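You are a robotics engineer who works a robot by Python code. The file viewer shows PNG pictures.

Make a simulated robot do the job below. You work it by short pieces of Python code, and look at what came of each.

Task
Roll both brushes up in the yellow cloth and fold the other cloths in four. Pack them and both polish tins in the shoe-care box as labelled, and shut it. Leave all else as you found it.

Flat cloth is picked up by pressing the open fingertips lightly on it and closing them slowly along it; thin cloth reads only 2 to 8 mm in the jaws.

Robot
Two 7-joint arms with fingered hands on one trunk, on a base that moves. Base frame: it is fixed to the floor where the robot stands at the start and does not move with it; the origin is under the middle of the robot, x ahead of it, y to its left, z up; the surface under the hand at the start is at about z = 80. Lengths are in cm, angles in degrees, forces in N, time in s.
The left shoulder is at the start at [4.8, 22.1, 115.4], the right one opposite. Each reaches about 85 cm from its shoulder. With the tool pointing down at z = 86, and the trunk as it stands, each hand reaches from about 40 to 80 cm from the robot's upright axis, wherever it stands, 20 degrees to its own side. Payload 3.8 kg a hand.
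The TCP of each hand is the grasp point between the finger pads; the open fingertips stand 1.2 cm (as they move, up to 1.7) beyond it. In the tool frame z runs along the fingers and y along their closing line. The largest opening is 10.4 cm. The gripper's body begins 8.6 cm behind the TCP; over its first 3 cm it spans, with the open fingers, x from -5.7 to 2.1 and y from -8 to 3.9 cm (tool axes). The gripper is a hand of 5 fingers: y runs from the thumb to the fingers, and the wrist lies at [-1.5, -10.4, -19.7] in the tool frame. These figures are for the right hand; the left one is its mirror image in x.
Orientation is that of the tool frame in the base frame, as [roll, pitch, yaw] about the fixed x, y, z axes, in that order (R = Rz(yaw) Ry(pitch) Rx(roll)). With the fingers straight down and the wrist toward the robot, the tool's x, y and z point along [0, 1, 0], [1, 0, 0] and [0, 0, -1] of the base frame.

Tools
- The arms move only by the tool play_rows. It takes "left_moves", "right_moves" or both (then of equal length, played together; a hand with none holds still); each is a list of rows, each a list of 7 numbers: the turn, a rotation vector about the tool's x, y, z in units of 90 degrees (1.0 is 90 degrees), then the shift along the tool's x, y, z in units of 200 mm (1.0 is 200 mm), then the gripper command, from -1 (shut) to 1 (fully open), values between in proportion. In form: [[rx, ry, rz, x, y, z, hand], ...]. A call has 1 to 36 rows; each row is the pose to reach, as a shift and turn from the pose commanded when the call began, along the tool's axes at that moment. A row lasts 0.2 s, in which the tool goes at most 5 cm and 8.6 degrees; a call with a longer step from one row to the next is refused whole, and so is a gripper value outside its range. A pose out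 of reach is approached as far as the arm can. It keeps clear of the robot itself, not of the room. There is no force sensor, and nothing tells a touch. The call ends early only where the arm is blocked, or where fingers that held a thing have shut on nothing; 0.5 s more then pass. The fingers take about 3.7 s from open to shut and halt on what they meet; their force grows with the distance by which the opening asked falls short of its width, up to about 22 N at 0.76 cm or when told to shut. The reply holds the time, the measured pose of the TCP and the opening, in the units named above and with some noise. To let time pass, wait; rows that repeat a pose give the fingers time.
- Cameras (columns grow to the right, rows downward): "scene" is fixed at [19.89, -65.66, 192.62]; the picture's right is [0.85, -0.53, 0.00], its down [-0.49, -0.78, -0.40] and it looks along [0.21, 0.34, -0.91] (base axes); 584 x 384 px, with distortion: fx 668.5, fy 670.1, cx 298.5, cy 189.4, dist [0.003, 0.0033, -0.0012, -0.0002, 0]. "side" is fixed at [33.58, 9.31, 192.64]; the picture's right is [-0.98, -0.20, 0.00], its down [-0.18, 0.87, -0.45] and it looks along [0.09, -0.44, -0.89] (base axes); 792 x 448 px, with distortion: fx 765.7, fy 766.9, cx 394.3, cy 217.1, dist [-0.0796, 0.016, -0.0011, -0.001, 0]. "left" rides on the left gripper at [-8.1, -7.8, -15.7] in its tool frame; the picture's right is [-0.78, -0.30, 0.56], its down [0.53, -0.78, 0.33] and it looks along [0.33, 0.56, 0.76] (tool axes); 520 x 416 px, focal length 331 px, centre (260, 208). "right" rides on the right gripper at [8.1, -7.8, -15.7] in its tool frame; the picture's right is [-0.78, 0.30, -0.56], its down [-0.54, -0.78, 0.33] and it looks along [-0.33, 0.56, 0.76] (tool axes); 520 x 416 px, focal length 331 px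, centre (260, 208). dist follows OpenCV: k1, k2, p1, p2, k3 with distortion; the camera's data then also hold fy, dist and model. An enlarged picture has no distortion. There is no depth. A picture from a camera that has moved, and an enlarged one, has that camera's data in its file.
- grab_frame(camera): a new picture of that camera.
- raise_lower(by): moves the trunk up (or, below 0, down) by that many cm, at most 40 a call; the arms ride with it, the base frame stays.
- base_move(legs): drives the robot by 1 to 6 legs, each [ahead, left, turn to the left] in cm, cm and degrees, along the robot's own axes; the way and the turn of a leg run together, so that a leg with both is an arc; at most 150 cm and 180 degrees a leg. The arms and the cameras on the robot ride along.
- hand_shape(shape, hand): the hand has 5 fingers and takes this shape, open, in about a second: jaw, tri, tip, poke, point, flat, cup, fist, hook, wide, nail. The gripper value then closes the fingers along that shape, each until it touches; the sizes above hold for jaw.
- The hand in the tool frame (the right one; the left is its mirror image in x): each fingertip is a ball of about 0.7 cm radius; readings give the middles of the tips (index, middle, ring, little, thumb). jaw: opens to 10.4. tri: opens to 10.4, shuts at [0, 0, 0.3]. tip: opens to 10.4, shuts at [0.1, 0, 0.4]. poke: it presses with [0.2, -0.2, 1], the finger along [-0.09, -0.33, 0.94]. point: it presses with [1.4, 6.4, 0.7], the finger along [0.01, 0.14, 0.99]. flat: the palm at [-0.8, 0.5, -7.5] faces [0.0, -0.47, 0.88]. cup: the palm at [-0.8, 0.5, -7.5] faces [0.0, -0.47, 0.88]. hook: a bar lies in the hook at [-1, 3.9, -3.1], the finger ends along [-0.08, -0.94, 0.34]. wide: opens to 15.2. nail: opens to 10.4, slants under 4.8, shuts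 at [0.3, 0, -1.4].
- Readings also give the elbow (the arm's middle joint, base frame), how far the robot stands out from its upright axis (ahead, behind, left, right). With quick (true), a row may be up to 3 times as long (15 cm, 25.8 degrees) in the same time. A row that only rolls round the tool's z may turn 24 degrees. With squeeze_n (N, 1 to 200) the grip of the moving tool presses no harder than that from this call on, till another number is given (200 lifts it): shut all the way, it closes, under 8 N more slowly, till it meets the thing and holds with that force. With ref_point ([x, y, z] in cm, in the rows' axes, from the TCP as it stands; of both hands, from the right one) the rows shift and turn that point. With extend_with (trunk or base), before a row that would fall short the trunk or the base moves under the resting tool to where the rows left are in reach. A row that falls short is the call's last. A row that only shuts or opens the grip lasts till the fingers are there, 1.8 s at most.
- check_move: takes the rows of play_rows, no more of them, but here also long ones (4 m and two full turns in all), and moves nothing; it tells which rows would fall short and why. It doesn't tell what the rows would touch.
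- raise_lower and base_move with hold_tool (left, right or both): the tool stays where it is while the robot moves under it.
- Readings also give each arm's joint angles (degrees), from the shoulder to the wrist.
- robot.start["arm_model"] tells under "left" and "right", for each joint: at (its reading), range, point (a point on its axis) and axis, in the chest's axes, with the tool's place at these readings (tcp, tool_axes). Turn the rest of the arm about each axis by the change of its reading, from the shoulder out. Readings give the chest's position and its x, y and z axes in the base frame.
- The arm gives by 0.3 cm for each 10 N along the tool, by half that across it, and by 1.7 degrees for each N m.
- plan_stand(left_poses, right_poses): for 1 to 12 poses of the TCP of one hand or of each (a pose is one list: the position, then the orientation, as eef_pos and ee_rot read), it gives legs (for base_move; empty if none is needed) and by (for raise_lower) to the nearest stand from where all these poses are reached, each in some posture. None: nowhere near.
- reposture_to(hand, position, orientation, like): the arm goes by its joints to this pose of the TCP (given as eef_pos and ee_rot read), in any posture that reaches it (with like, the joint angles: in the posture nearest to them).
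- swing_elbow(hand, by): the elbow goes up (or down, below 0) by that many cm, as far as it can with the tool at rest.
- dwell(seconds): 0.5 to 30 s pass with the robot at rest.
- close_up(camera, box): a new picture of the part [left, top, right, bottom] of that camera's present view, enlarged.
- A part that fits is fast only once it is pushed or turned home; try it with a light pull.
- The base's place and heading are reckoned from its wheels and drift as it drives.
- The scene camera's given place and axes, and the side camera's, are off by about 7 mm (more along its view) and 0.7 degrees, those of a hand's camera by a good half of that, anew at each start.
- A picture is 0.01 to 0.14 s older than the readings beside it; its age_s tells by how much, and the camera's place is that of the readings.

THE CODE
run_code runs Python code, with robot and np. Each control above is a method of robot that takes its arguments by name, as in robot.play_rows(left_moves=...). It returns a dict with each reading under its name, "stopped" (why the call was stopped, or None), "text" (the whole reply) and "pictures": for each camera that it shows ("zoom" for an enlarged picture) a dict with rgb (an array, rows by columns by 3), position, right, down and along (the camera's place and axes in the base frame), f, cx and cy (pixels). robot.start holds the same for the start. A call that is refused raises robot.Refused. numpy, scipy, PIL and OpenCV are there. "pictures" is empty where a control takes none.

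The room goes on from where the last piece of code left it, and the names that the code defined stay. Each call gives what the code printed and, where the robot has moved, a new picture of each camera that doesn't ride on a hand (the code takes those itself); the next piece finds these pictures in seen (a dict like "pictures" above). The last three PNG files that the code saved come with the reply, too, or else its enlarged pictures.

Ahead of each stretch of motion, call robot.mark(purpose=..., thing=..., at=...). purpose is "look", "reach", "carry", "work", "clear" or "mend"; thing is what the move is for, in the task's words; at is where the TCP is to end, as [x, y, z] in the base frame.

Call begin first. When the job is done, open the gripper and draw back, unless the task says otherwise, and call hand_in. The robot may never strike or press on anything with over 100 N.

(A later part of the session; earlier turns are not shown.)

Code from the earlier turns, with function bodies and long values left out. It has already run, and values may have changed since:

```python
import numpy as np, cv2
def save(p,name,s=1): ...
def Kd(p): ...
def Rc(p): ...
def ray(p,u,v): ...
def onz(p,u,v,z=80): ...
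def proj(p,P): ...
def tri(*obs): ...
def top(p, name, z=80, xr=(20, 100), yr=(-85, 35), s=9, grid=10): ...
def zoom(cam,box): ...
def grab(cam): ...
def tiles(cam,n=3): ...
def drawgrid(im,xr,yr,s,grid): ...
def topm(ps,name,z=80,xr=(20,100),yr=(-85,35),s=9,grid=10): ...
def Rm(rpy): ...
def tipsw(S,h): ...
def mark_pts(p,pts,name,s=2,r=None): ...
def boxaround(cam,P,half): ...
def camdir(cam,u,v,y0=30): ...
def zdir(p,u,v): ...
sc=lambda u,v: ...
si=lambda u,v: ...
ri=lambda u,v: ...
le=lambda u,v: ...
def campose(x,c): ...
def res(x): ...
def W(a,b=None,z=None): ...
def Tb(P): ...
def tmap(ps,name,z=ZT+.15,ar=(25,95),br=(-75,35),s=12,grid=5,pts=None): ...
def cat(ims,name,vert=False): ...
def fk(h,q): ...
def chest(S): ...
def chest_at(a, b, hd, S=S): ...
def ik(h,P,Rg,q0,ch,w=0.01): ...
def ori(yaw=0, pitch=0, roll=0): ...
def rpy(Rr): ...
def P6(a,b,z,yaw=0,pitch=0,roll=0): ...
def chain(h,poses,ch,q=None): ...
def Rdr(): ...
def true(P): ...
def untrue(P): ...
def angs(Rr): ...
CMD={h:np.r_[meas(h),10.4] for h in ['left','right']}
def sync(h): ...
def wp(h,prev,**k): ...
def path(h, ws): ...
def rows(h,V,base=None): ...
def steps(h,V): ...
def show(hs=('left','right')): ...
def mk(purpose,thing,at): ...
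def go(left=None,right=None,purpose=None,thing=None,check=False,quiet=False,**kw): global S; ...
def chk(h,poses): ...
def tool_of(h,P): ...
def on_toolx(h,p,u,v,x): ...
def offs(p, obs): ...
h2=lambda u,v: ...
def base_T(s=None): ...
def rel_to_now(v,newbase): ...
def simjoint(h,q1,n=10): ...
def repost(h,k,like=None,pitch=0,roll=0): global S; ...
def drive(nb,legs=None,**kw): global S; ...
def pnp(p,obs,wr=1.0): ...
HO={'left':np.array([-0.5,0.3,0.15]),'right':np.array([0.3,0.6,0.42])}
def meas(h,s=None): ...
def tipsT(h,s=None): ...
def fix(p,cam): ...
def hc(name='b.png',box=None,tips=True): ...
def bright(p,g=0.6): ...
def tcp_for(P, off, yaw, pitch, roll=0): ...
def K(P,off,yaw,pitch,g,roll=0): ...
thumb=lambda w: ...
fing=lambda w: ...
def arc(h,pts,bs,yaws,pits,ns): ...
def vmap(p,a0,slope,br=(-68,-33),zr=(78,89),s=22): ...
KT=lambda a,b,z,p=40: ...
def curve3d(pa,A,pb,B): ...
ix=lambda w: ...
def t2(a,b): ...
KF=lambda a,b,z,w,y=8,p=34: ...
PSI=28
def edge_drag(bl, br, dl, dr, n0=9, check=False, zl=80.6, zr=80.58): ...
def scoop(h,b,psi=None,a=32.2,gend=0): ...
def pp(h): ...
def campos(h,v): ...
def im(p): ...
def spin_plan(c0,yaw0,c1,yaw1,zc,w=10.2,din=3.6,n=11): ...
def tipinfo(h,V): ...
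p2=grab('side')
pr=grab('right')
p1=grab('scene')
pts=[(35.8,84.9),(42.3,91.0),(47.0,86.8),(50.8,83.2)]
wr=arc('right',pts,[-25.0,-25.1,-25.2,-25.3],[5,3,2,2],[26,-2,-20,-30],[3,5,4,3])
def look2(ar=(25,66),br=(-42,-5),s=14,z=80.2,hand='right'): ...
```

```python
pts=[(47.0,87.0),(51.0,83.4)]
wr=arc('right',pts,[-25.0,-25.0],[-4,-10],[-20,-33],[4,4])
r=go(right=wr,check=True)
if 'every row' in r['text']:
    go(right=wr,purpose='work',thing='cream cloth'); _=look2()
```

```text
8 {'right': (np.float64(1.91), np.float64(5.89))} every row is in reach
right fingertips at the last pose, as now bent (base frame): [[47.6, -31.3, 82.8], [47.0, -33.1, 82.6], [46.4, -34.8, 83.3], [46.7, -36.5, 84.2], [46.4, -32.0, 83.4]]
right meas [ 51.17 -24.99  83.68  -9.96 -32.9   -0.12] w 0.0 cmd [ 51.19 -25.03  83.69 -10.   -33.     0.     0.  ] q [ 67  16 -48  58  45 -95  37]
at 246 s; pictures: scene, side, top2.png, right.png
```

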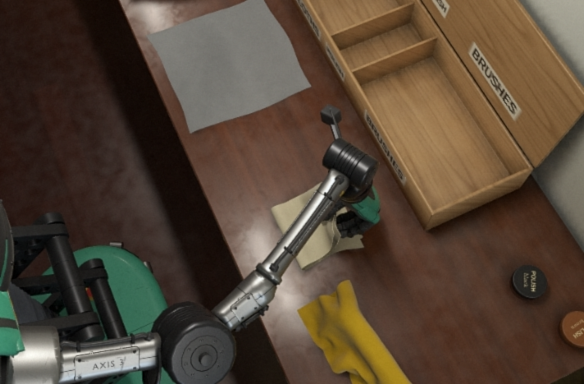

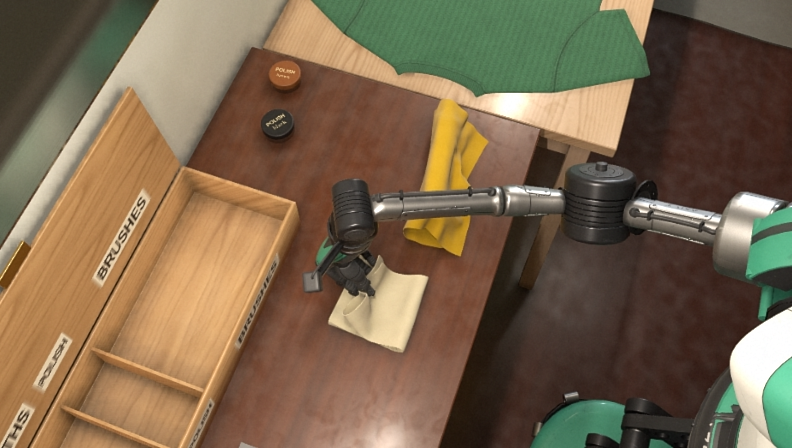

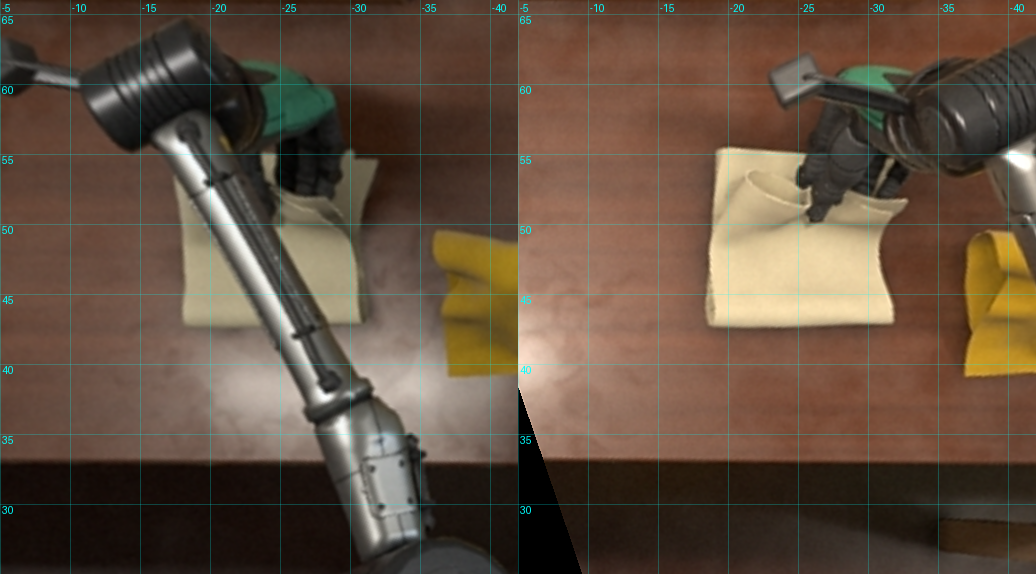

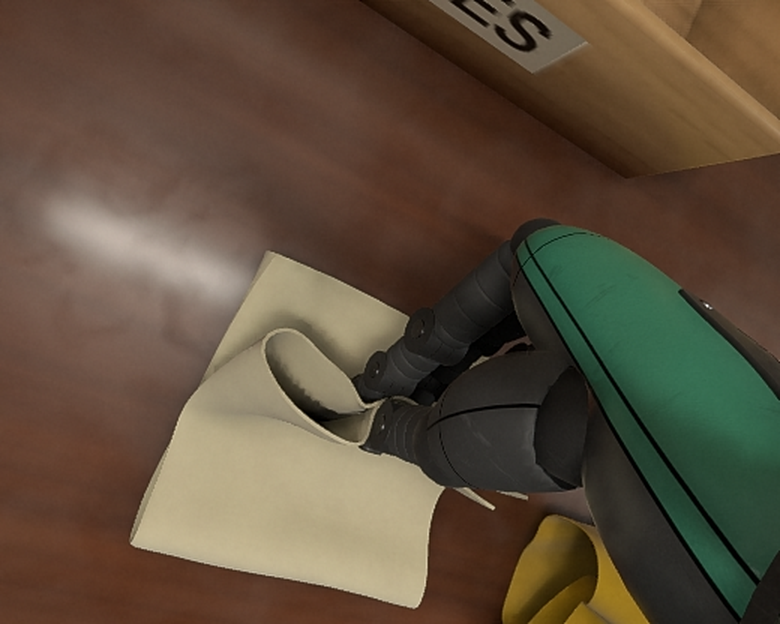

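```python
wr=arc('right',[(53.0,82.1)],[-24.9],[-6],[-33],[3])
wr+=[(3,K((53.0,-24.9,82.85),thumb(1.6),-5,-25,1.6)),(4,K((55.2,-24.9,82.5),thumb(2.2),-2,-12,2.2)),(3,K((55.5,-24.9,86.5),thumb(3.5),3,-2,3.5)),(9,dict(a=38,b=-24,z=89,yaw=28,pitch=30,g=8.5))]
wl=[(22,dict(a=38,b=-2,z=89,yaw=-28,pitch=30,g=8.5))]
print(tipinfo('right',path('right',wr))[:14])
VL=path('left',wl);VR=path('right',wr)
print([round(float(np.linalg.norm(campos('left',a)-campos('right',b))),1) for a,b in zip(VL,VR)])
r=go(left=wl,right=wr,check=True)
if 'every row' in r['text']:
    go(left=wl,right=wr,purpose='clear',thing='cream cloth'); _=look2(ar=(28,66),br=(-42,30),s=9,hand=None); hc('hc.png')
    zs=zoom('side',[300,230,460,380]);save(zs,'zs.png',1.2)
```

```text
[[50.9, 83.5, 52.0, 82.6], [51.7, 82.9, 52.8, 82.0], [52.4, 82.6, 53.6, 81.6], [52.7, 82.7, 54.2, 81.6], [52.8, 82.8, 55.0, 81.5], [53.0, 82.8, 55.7, 81.4], [53.5, 82.8, 56.5, 81.5], [54.1, 82.7, 57.3, 81.5], [54.8, 82.6, 58.1, 81.5], [55.2, 82.5, 58.8, 81.6], [55.5, 83.4, 59.4, 82.7], [55.6, 85.3, 60.1, 84.8], [55.5, 86.5, 60.5, 86.2], [54.7, 86.8, 60.2, 86.8]]
[51.3, 50.6, 49.7, 48.5, 47.0, 45.5, 44.0, 42.6, 41.3, 39.9, 38.4, 36.9, 35.4, 33.7, 31.5, 29.0, 26.5, 24.3, 22.8, 21.9, 21.5, 21.4]
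22 {'left': (np.float64(2.64), np.float64(3.29)), 'right': (np.float64(3.04), np.float64(5.17))} every row is in reach
left fingertips at the last pose, as now bent (base frame): [[40.8, -10.6, 90.9], [41.7, -9.1, 90.8], [42.6, -7.7, 91.2], [43.0, -6.1, 92.6], [34.4, -5.3, 86.2]]
right fingertips at the last pose, as now bent (base frame): [[34.4, -28.4, 88.5], [35.2, -30.1, 88.5], [35.2, -32.1, 88.6], [35.4, -33.6, 89.8], [34.0, -29.6, 88.0]]
left meas [ 37.93  -1.86  89.02 -28.12  29.9    0.23] w 8.46 cmd [ 38.   -2.   89.  -28.   30.    0.    8.5] q [  77   70 -100  135   -8  -40   86]
right meas [ 37.94 -23.84  89.02  28.06  29.9   -0.12] w 8.46 cmd [ 38.  -24.   89.   28.   30.    0.    8.5] q [ 19  67 -40 136   6 -35  55]
at 250 s; pictures: scene, side, top2.png, hc.png, zs.png
```

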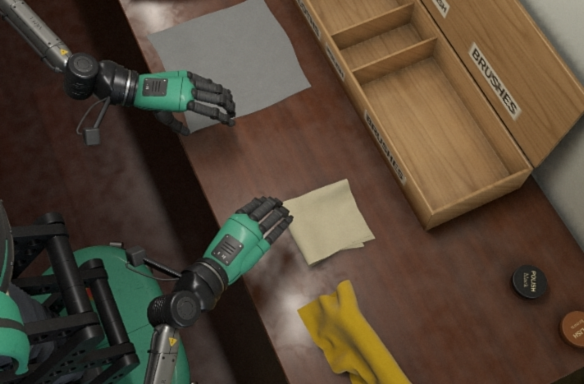

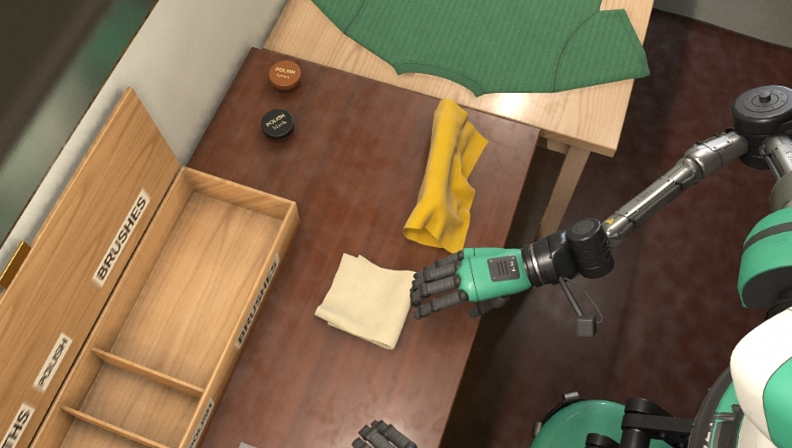

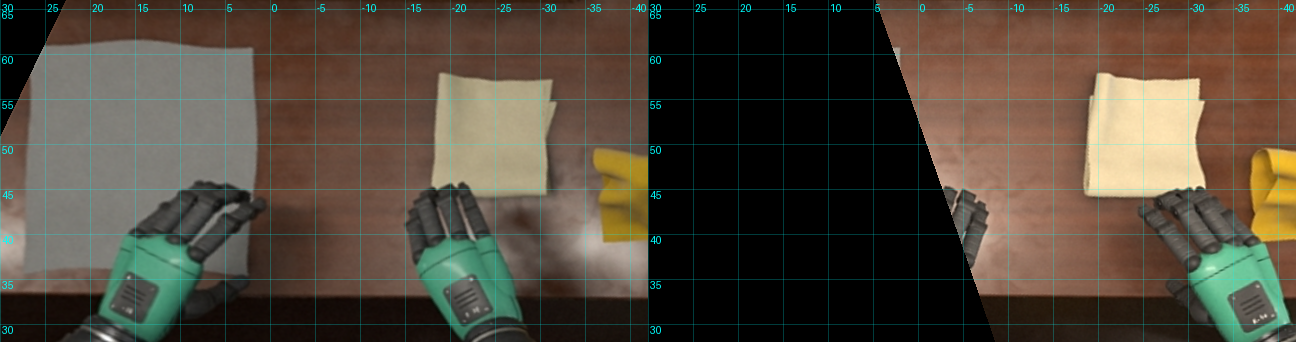

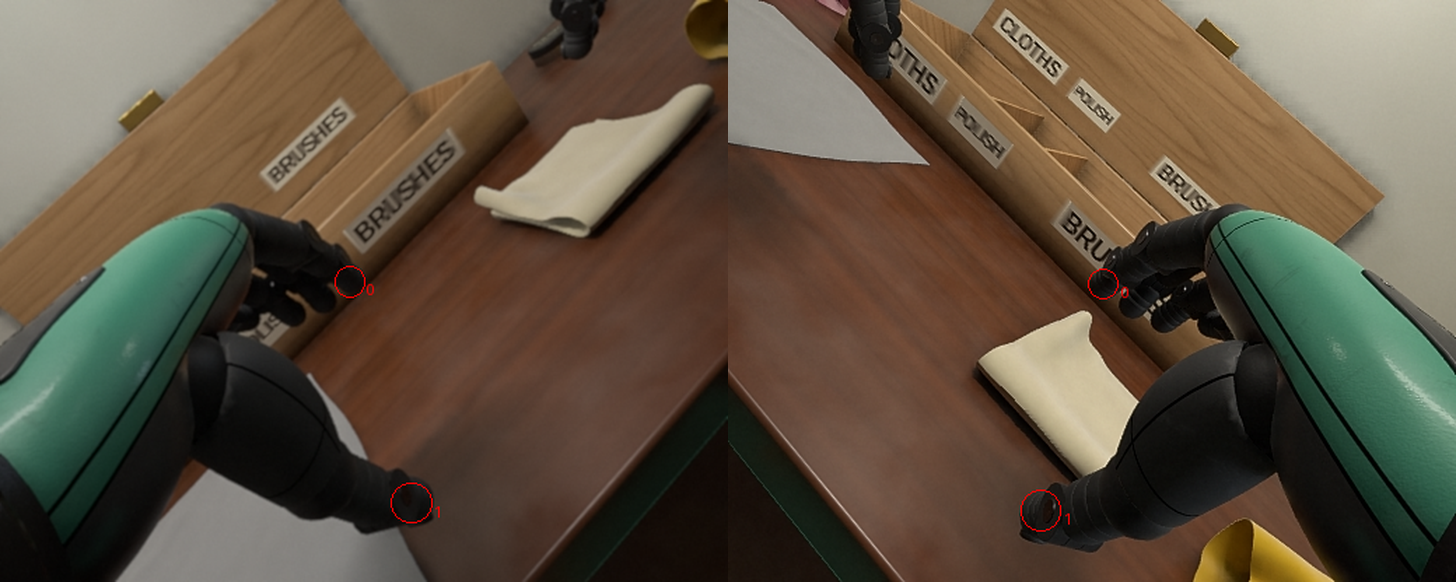

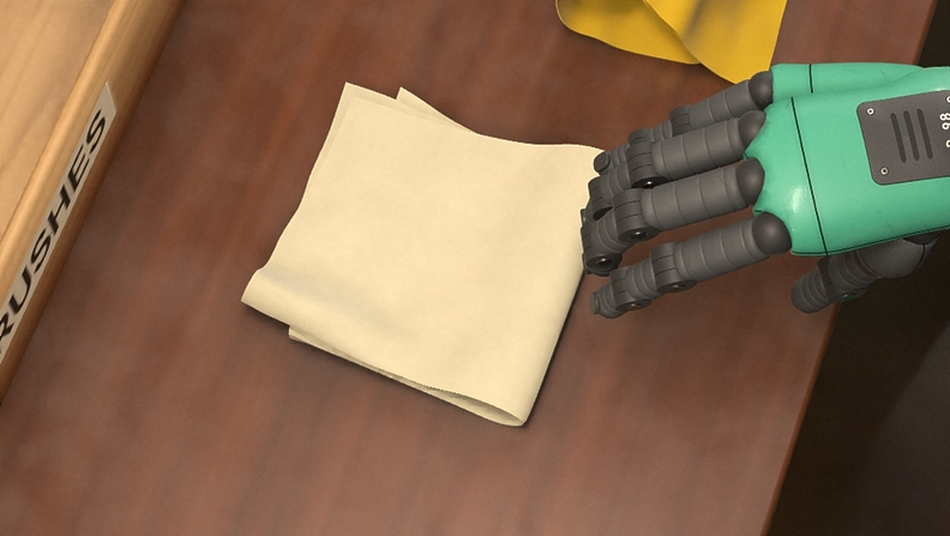

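```python
robot.mark(purpose='reach',thing='grey cloth',at=[float(x) for x in W(38,0,89)])
drive((-8,11,0))
print(base_T()); show()
pl=grab('left');pr=grab('right');p1=grab('scene')
save(pl,'left.png',2);save(pr,'right.png',2)
```

```text
legs [[0.06876024424941818, 24.044140758241614, 0.0]]
None [-6.51, 12.14, -7.4] [-7.98 11.23 -0.2 ] [-5.72, 11.59, 115.91] 252.5
left meas [ 37.95  21.61  89.01 -28.26  30.     0.12] w 8.46 cmd [ 37.95  21.61  89.01 -28.26  30.     0.12   8.5 ] q [  77   70 -100  135   -8  -40   86]
right meas [37.94 -0.39 89.   27.86 29.9  -0.12] w 8.49 cmd [37.94 -0.39 89.   27.86 29.9  -0.12  8.5 ] q [ 19  67 -40 136   6 -35  55]
(np.float64(-7.980212161027905), np.float64(11.228353123454141), np.float64(-0.20000000000000018))
left meas [ 37.95  21.61  89.01 -28.26  30.     0.12] w 8.46 cmd [ 37.95  21.61  89.01 -28.26  30.     0.12   8.5 ] q [  77   70 -100  135   -8  -40   86]
right meas [37.94 -0.39 89.   27.86 29.9  -0.12] w 8.49 cmd [37.94 -0.39 89.   27.86 29.9  -0.12  8.5 ] q [ 19  67 -40 136   6 -35  55]
at 253 s; pictures: scene, side, left.png, right.png
```

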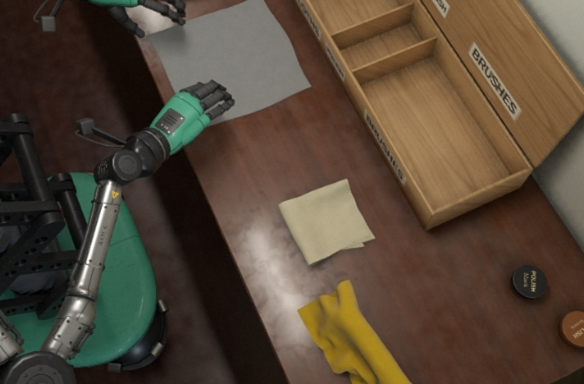

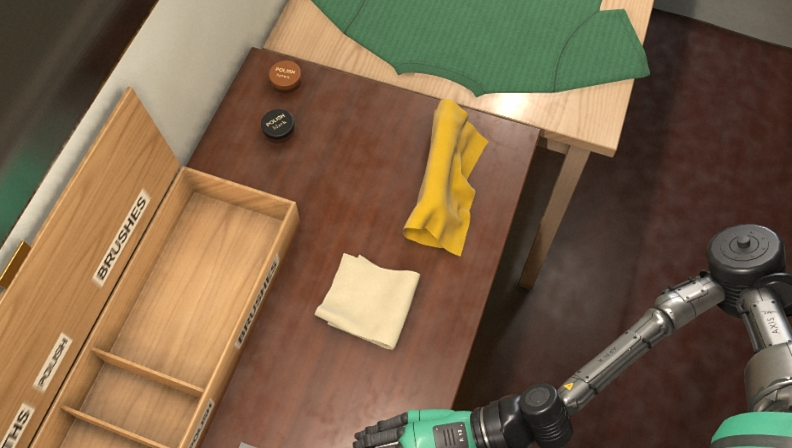

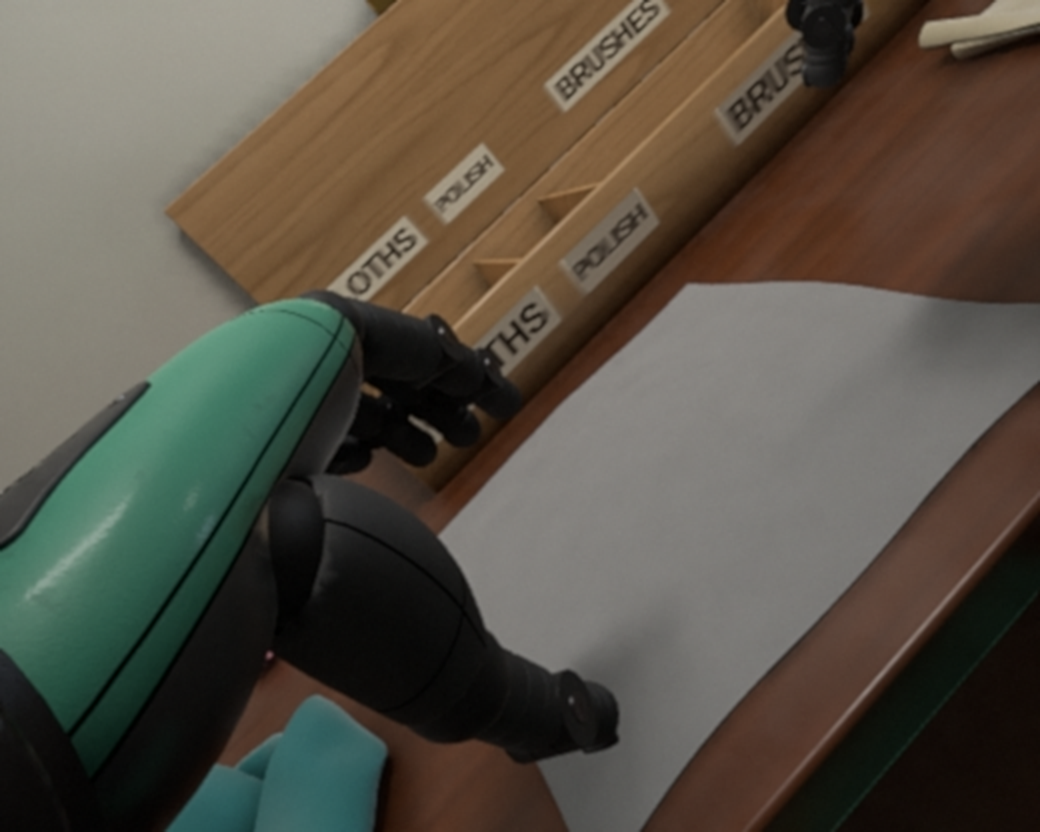

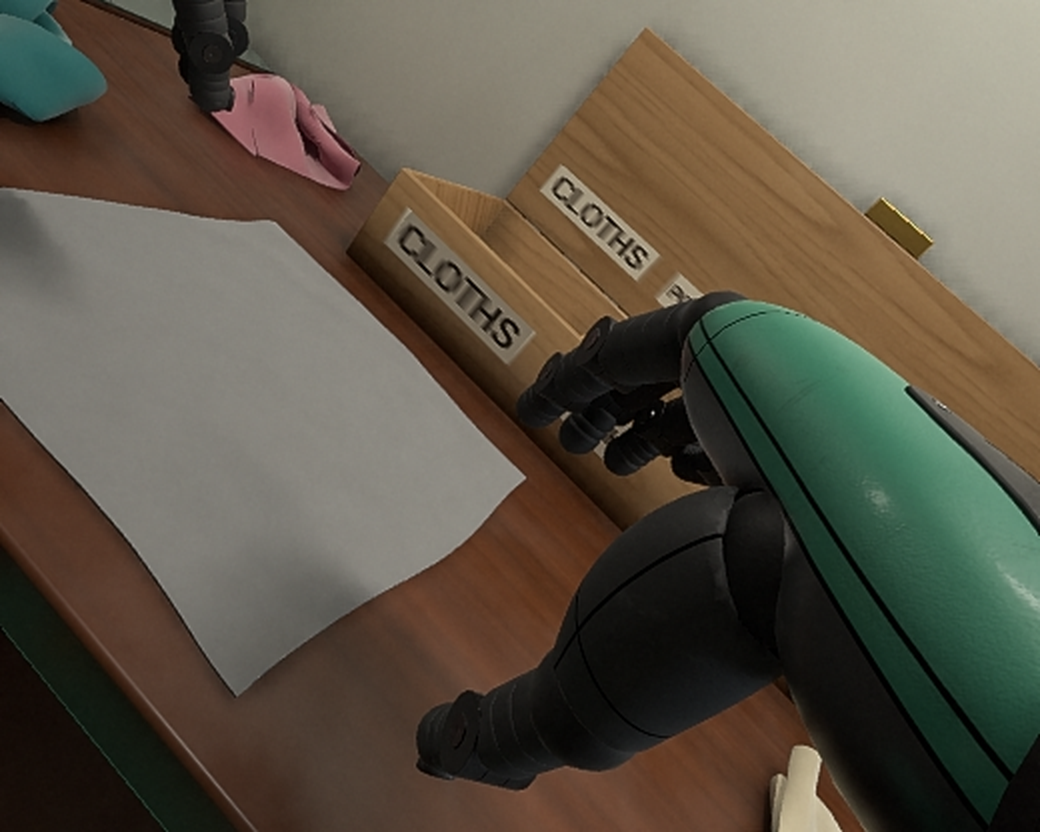

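```python
print(onz(pr,*h2(236,697),79.95), onz(pr,*h2(525,478),79.95), onz(pl,*h2(687,284),79.95))
cat([tmap([p],'t1.png',79.95,(30,68),(-3,32),16) for p in (pl,pr)],'top.png')
tmap([p1],'t1.png',79.95,(30,68),(-3,32),16)
print(tipsT('left'),tipsT('right'))
mark_pts
```

```text
[35.10543303 -2.3161457  79.95      ] [59.87892228 -6.13345947 79.95      ] [60.85840712 -6.07984627 79.95      ]
[[41.56590756 18.9592666  91.12116477]
 [42.45497322 20.47981568 91.01165342]
 [43.03165474 21.99632762 91.57541753]
 [43.22933927 23.64625665 93.00679974]
 [34.25742567 23.56833787 86.33078333]] [[41.48200113  2.20103126 91.05721536]
 [42.47819878  0.72560971 91.20594833]
 [43.08397393 -0.89874017 91.55440768]
 [42.99635561 -2.5249335  92.91029053]
 [34.10588139 -2.42105892 86.19374541]]
at 253 s; pictures: top.png, t1.png
```

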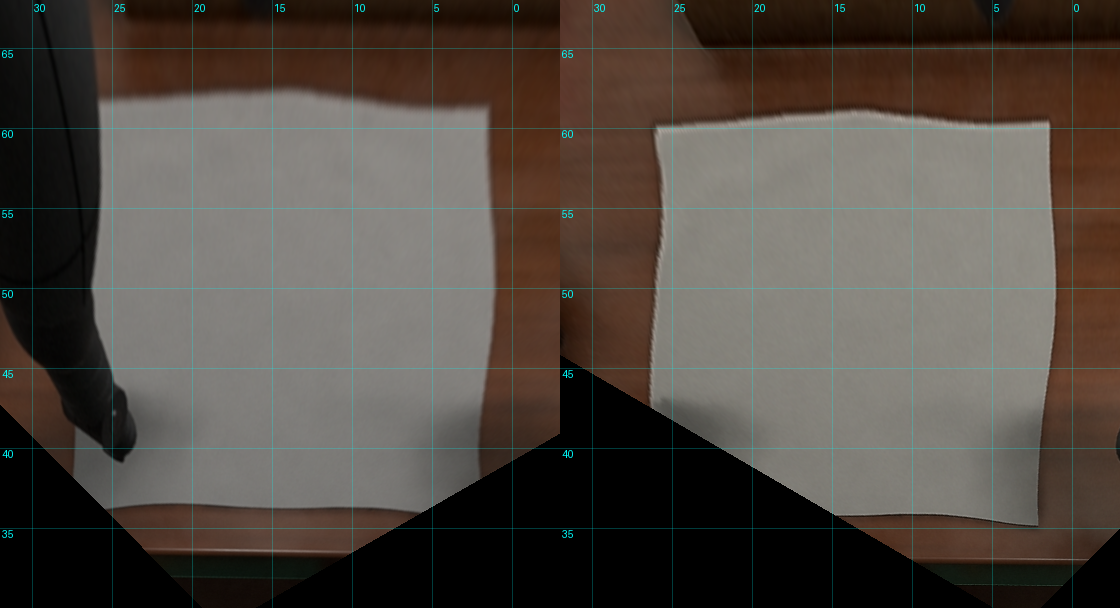

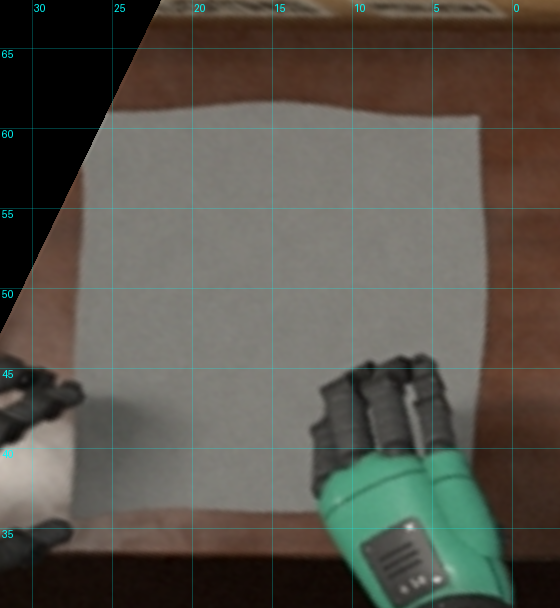

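```python
HO['left']=HO['left']+np.array([-0.15,0.4,0]);HO['right']=HO['right']+np.array([0.15,0.45,0])
for h in CMD: sync(h)
EA=33.3
def edge_drag(bl,br,dl,dr,n0=7,db=0,zl=80.65,zr=80.6,nd=7):
    # bl,br: where the thumbs come up (after the drag); dl,dr: how far each side is drawn; db: sideways part of the drag
    ws={}
    for h,sg,b,d,zc in (('left',-1,bl,dl,zl),('right',1,br,dr,zr)):
        if b is None: continue
        w=float(np.clip((d+2.9)/(np.cos(np.radians(40))*np.cos(np.radians(PSI)))-1.5,7,10.2))
        bf=b+sg*2.6; a1=EA+1.2; a0=a1+d; b0=bf-db
        ws[h]=[(n0,K((a0-1.2,b0,83.2),fing(w),sg*PSI,39,w)),(3,K((a0,b0,81.2),fing(w),sg*PSI,40,w)),(1,K((a0,b0,zc),fing(w),sg*PSI,40,w)),(1,K((a0-0.2,b0,zc),fing(w),sg*PSI,40,w)),(nd,K((a1,bf,zc),fing(w),sg*PSI,40,w))]
        print(h,round(w,1),tipinfo(h,path(h,ws[h]))[:n0+4])
    return ws
ws=edge_drag(21.4,0.8,5.0,4.8,db=-4)
r=go(**ws,check=True)
if 'every row' in r['text']:
    go(**ws,purpose='reach',thing='grey cloth')
    p1=grab('scene');tmap([p1],'top.png',80,(25,68),(-10,35),14); hc('hc.png',tips=True)
```

```text
left 10.2 [[33.7, 85.3, 41.4, 90.4], [33.0, 83.8, 40.9, 89.3], [32.3, 82.2, 40.2, 88.1], [31.5, 80.4, 39.5, 86.7], [30.8, 78.6, 38.9, 85.4], [30.4, 77.1, 38.5, 84.2], [30.2, 75.9, 38.3, 83.2], [30.6, 75.1, 38.6, 82.4], [31.2, 74.4, 39.2, 81.8], [31.5, 73.8, 39.5, 81.2], [31.5, 73.2, 39.5, 80.6]]
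right 9.9 [[33.9, 85.3, 41.7, 90.4], [33.2, 83.9, 41.0, 89.3], [32.4, 82.2, 40.3, 88.1], [31.6, 80.5, 39.5, 86.7], [30.9, 78.8, 38.8, 85.4], [30.4, 77.3, 38.3, 84.2], [30.2, 76.1, 38.1, 83.2], [30.6, 75.3, 38.4, 82.5], [31.2, 74.6, 39.0, 81.8], [31.5, 74.0, 39.3, 81.2], [31.5, 73.4, 39.3, 80.6]]
19 {'left': (np.float64(1.84), np.float64(1.64)), 'right': (np.float64(2.02), np.float64(1.66))} every row is in reach
left fingertips at the last pose, as now bent (base frame): [[36.0, 12.9, 80.0], [36.9, 14.3, 80.0], [37.8, 15.8, 80.3], [37.9, 17.6, 81.6], [30.0, 17.8, 73.7]]
right fingertips at the last pose, as now bent (base frame): [[33.2, -1.8, 79.8], [33.9, -3.4, 79.8], [34.3, -5.1, 80.1], [33.9, -6.9, 81.4], [26.3, -5.2, 73.4]]
left meas [ 30.28  21.15  77.39 -27.83  40.3   -0.26] w 9.63 cmd [ 30.33  21.02  77.24 -28.    40.     0.    10.18] q [  48   63 -103  125  -64  -50  116]
right meas [30.41  1.39 77.45 28.27 40.2  -0.26] w 9.51 cmd [30.43  1.24 77.28 28.   40.    0.    9.88] q [-27  37 -18 125 -51  -6  70]
at 257 s; pictures: scene, side, top.png, hc.png
```

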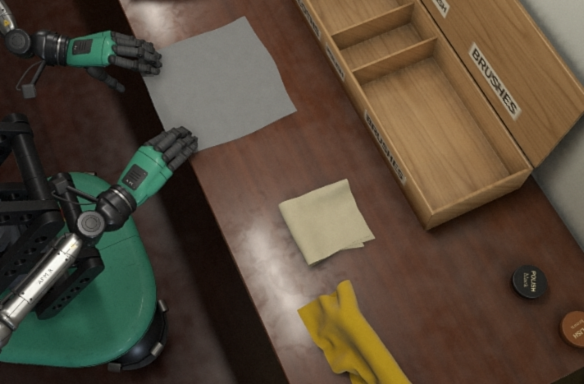

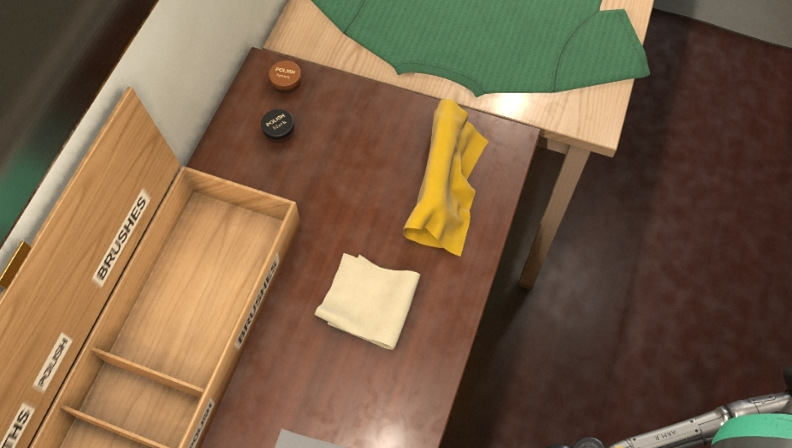

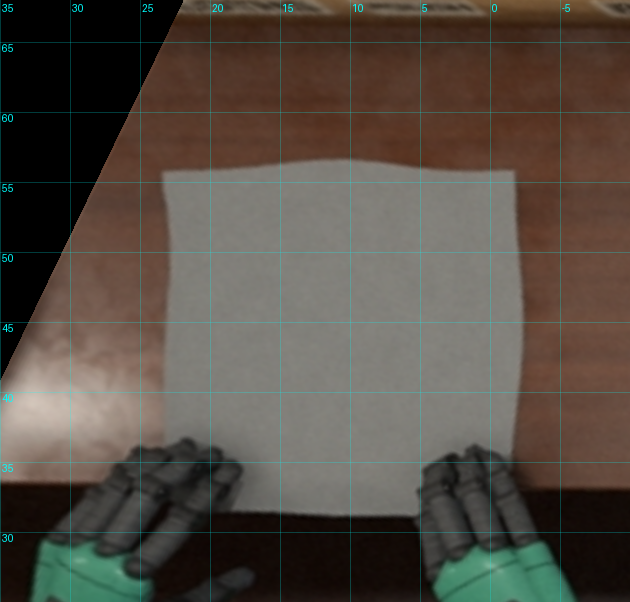

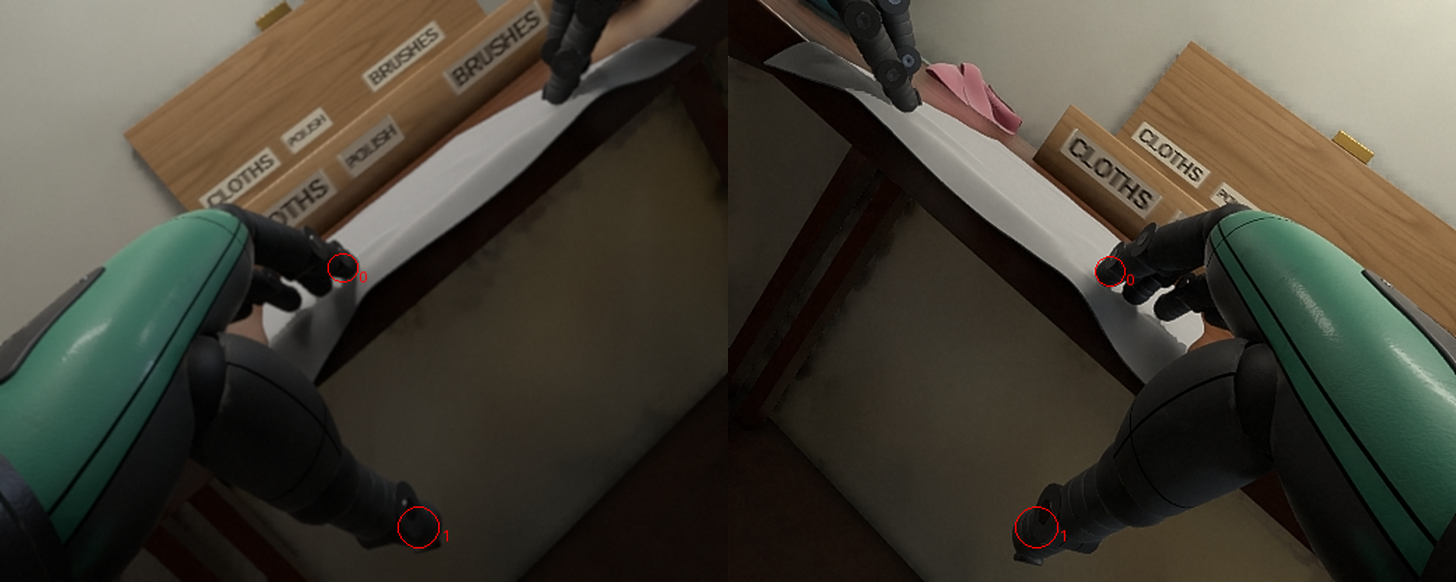

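```python
ws=dict(left=scoop('left',21.2,a=32.6),right=scoop('right',0.7,a=32.45))
r=go(**ws,check=True)
if 'every row' in r['text']:
    go(**ws,purpose='reach',thing='grey cloth',squeeze_n=15)
    p1=grab('scene');tmap([p1],'top.png',80,(25,68),(-10,35),14); hc('hc.png',tips=True); print(pp('left'),pp('right'))
```

```text
23 {'left': (np.float64(1.37), np.float64(0.0)), 'right': (np.float64(1.16), np.float64(0.0))} every row is in reach
left fingertips at the last pose, as now bent (base frame): [[39.2, 12.2, 85.0], [40.3, 13.5, 85.0], [41.0, 15.1, 85.2], [40.7, 17.1, 86.6], [32.2, 17.8, 77.6]]
right fingertips at the last pose, as now bent (base frame): [[36.2, -2.3, 84.5], [36.9, -3.8, 84.5], [37.2, -5.5, 84.8], [36.5, -7.4, 86.1], [28.2, -6.0, 77.4]]
left meas [ 32.94  21.13  81.67 -27.85  39.9   -0.39] w 0.0 cmd [ 33.06  20.96  81.63 -28.    40.     0.     0.  ] q [  54   66 -100  130  -53  -46  110]
right meas [32.9   1.17 81.57 28.17 40.   -0.26] w 0.0 cmd [32.91  0.94 81.53 28.   40.    0.    0.  ] q [-17  50 -24 130 -41 -17  72]
[33.14 21.02 81.4 ] [33.1   1.27 81.3 ]
at 263 s; pictures: scene, side, top.png, hc.png
```

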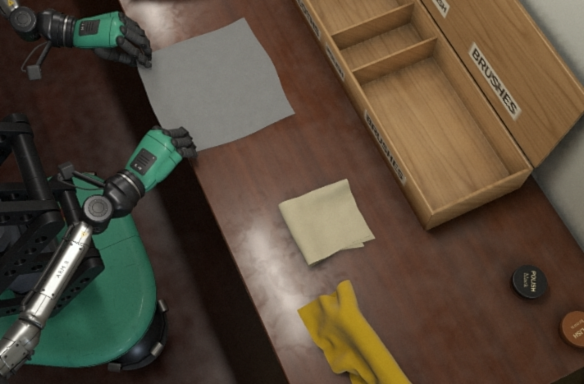

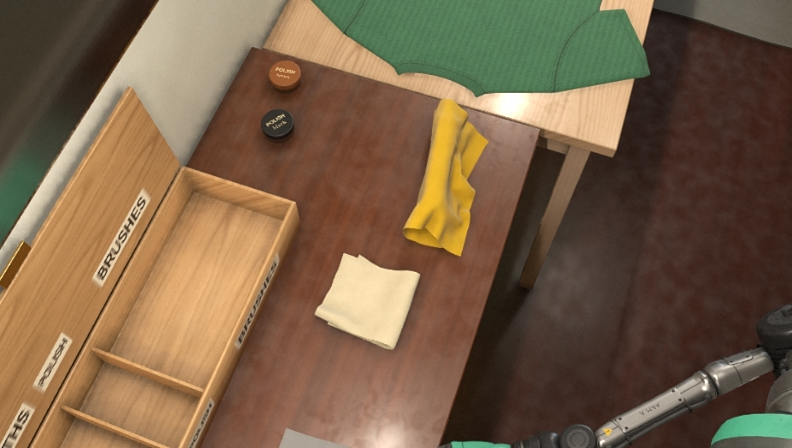

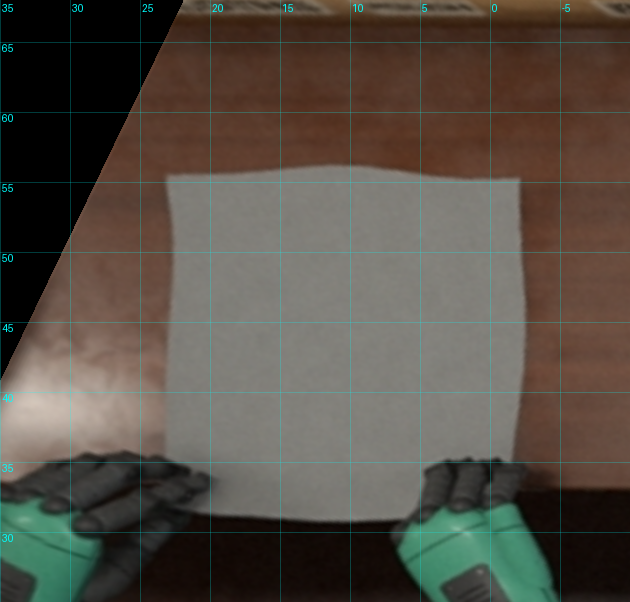

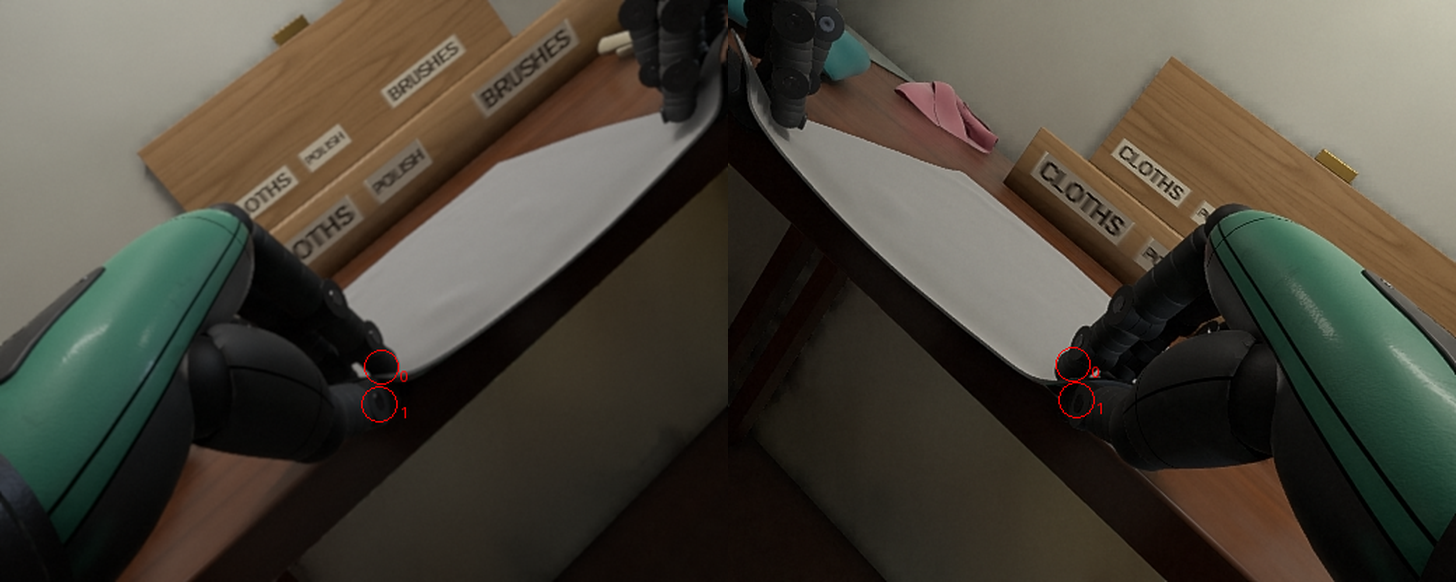

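```python
pts=[(36.0,84.4),(42.5,91.0),(47.4,86.5),(52.4,81.75)]
ws={'left':arc('left',pts,[20.85,20.7,20.6,20.5],[28,29,31,33],[27,0,-14,-24],[3,5,4,5]),'right':arc('right',pts,[1.05,0.9,0.8,0.7],[28,29,31,33],[27,0,-14,-24],[3,5,4,5])}
VL=path('left',ws['left']);VR=path('right',ws['right'])
print([round(float(np.linalg.norm(campos('left',a)-campos('right',b))),1) for a,b in zip(VL,VR)])
r=go(**ws,check=True)
if 'every row' in r['text']:
    go(**ws,purpose='work',thing='grey cloth')
    p1=grab('scene');tmap([p1],'top.png',80,(30,68),(-10,35),16); hc('hc.png',tips=True)
    pl=grab('left');pr=grab('right');cat([tmap([p],'t1.png',80,(38,62),(-6,28),18) for p in (pl,pr)],'t1.png')
```

```text
[20.4, 19.7, 18.9, 17.9, 16.8, 15.6, 14.3, 13.2, 12.2, 11.3, 10.5, 9.7, 9.0, 8.3, 7.7, 7.2, 6.9]
17 {'left': (np.float64(2.19), np.float64(5.84)), 'right': (np.float64(2.19), np.float64(5.84))} every row is in reach
left fingertips at the last pose, as now bent (base frame): [[54.6, 11.9, 81.5], [55.5, 13.4, 81.6], [56.6, 14.5, 81.9], [58.3, 15.2, 82.9], [54.1, 13.1, 82.0]]
right fingertips at the last pose, as now bent (base frame): [[51.5, -6.3, 81.2], [52.2, -8.0, 81.1], [52.6, -9.5, 81.7], [54.0, -10.5, 82.7], [50.8, -7.4, 81.7]]
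left meas [ 52.55  20.5   82.05 -33.04 -24.1   -0.11] w 0.0 cmd [ 52.52  20.42  82.07 -33.   -24.     0.     0.  ] q [ 90  17 -98  54  89 -65   5]
right meas [ 52.59   1.01  82.14  33.3  -24.     0.  ] w 0.0 cmd [ 52.52   0.78  82.07  33.   -24.     0.     0.  ] q [ 71  19 -60  60  58 -80   0]
at 267 s; pictures: scene, side, top.png, hc.png, t1.png
```

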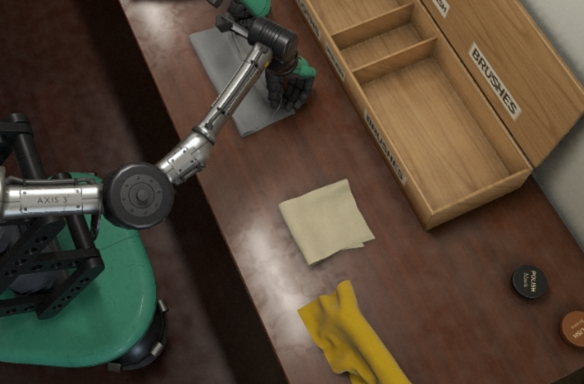

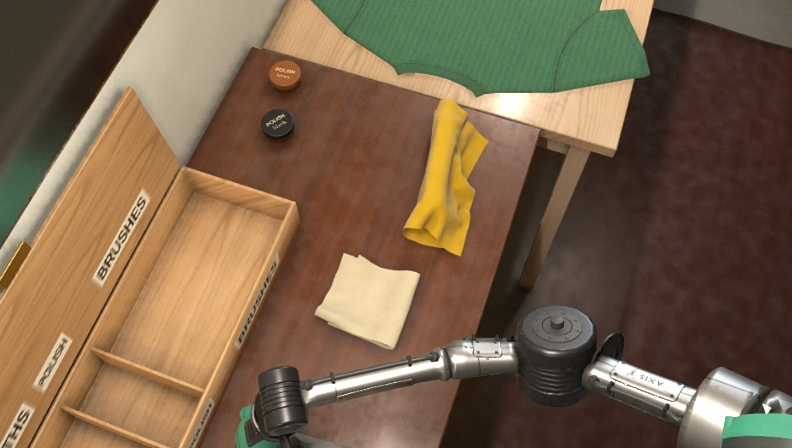

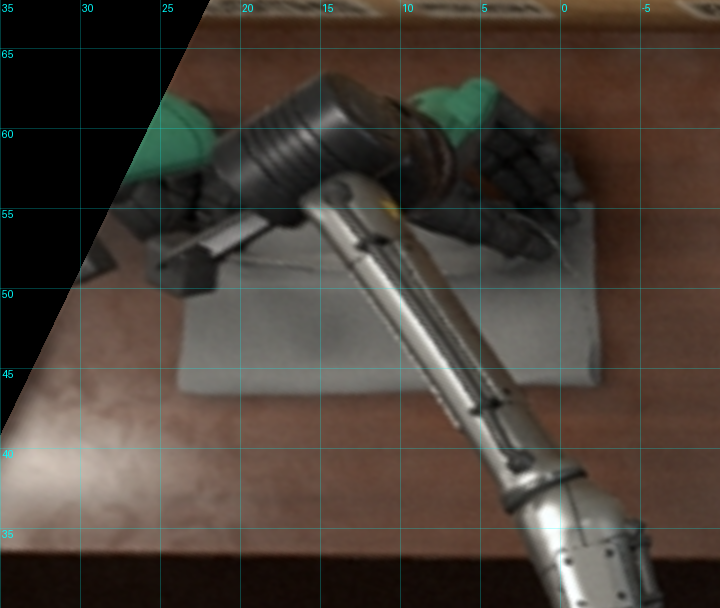

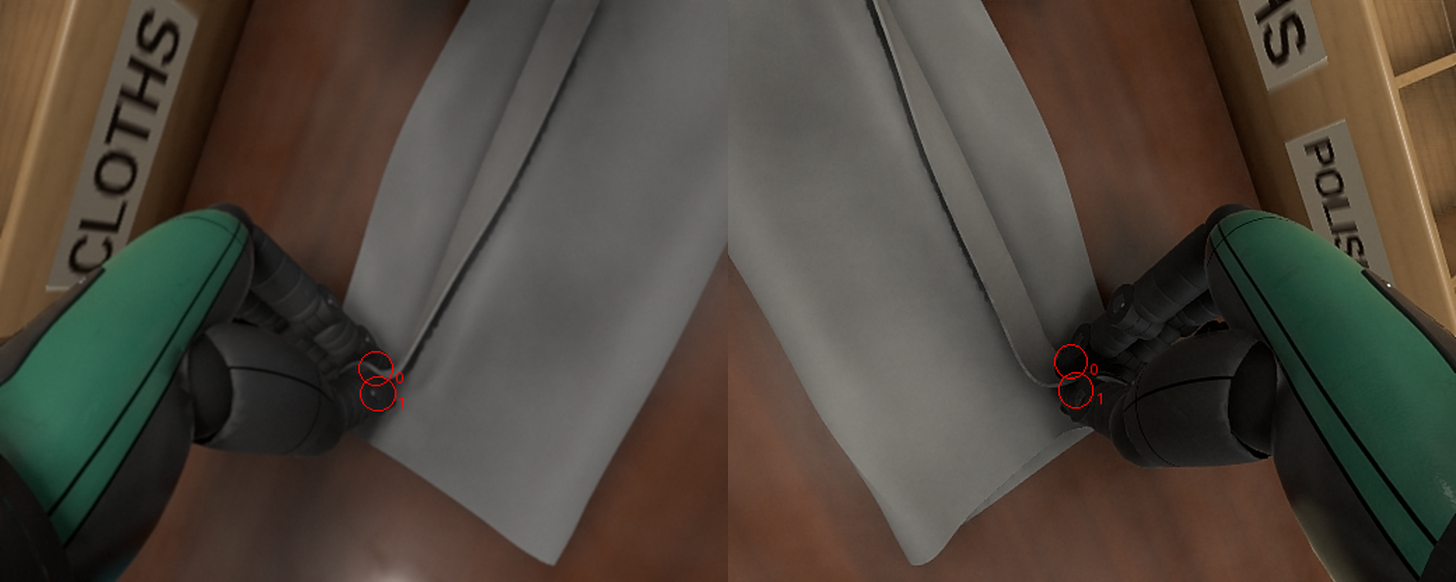

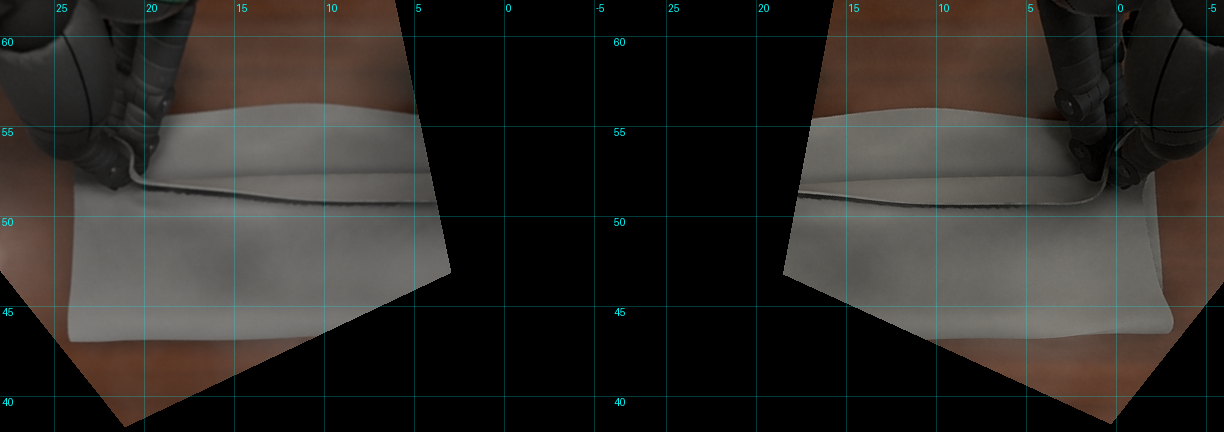

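```python
def release(h,a,b,yaw,pit=-24,z=82.3,fw=2.7):
    sg=-1 if h=='left' else 1
    return [(3,K((a,b,z+0.1),thumb(1.5),yaw,pit+5,1.5)),(4,K((a+fw,b,z-0.35),thumb(2.0),yaw,-9,2.0)),(3,K((a+fw+0.3,b,85.5),thumb(3.5),yaw,-2,3.5))]
wl=release('left',52.5,20.8,-33)+[(9,dict(a=45,b=34,z=93,yaw=-20,pitch=15,g=8))]
wr=release('right',52.5,0.4,33)+[(3,dict(a=55,b=2.5,z=87,yaw=46,pitch=0,g=5.5)),(8,dict(a=49.4,b=6.5,z=85,yaw=88,pitch=0,g=10.2))]
print(tipinfo('right',path('right',wr))[:11])
VL=path('left',wl);VR=path('right',wr)
print([round(float(np.linalg.norm(campos('left',a)-campos('right',b))),1) for a,b in zip(VL,VR)])
r=go(left=wl,right=wr,check=True)
if 'every row' in r['text']:
    go(left=wl,right=wr,purpose='clear',thing='grey cloth')
    p1=grab('scene');tmap([p1],'top.png',80,(30,68),(-10,35),16); hc('hc.png',tips=True)
    pl=grab('left');pr=grab('right');cat([tmap([p],'t1.png',80.1,(36,66),(-6,28),18) for p in (pl,pr)],'t1.png')
```

```text
[[51.9, 82.2, 53.4, 81.4], [52.1, 82.3, 54.1, 81.3], [52.5, 82.4, 54.8, 81.3], [53.1, 82.3, 55.6, 81.3], [53.9, 82.2, 56.5, 81.3], [54.7, 82.0, 57.4, 81.3], [55.2, 82.0, 58.1, 81.3], [55.5, 82.7, 58.7, 82.2], [55.6, 84.3, 59.3, 83.9], [55.5, 85.5, 59.7, 85.2], [54.8, 86.1, 59.4, 85.9]]
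[7.0, 7.2, 7.6, 8.2, 9.0, 9.8, 10.6, 11.1, 11.6, 11.9, 13.0, 15.1, 17.6, 20.3, 23.1, 26.0, 28.7, 31.1, 32.8]
21 {'left': (np.float64(3.02), np.float64(2.81)), 'right': (np.float64(1.7), np.float64(6.07))} every row is in reach
left fingertips at the last pose, as now bent (base frame): [[49.5, 26.3, 92.6], [49.7, 27.8, 92.4], [50.4, 29.2, 92.7], [51.1, 30.7, 94.0], [48.6, 27.0, 92.4]]
right fingertips at the last pose, as now bent (base frame): [[48.5, -0.4, 84.1], [50.4, -0.8, 84.1], [51.9, -1.5, 84.5], [53.4, -1.4, 85.8], [49.0, -1.5, 84.3]]
left meas [ 45.01  34.18  92.94 -19.87  14.8   -0.1 ] w 7.89 cmd [ 45.  34.  93. -20.  15.   0.   8.] q [ 92  76 -95 121  50 -38  45]
right meas [49.39  6.77 85.05 88.1  -0.1  -0.2 ] w 9.75 cmd [49.4  6.5 85.  88.   0.   0.  10.2] q [ 65  23 -53  68  84 -76 -58]
at 271 s; pictures: scene, side, top.png, hc.png, t1.png
```

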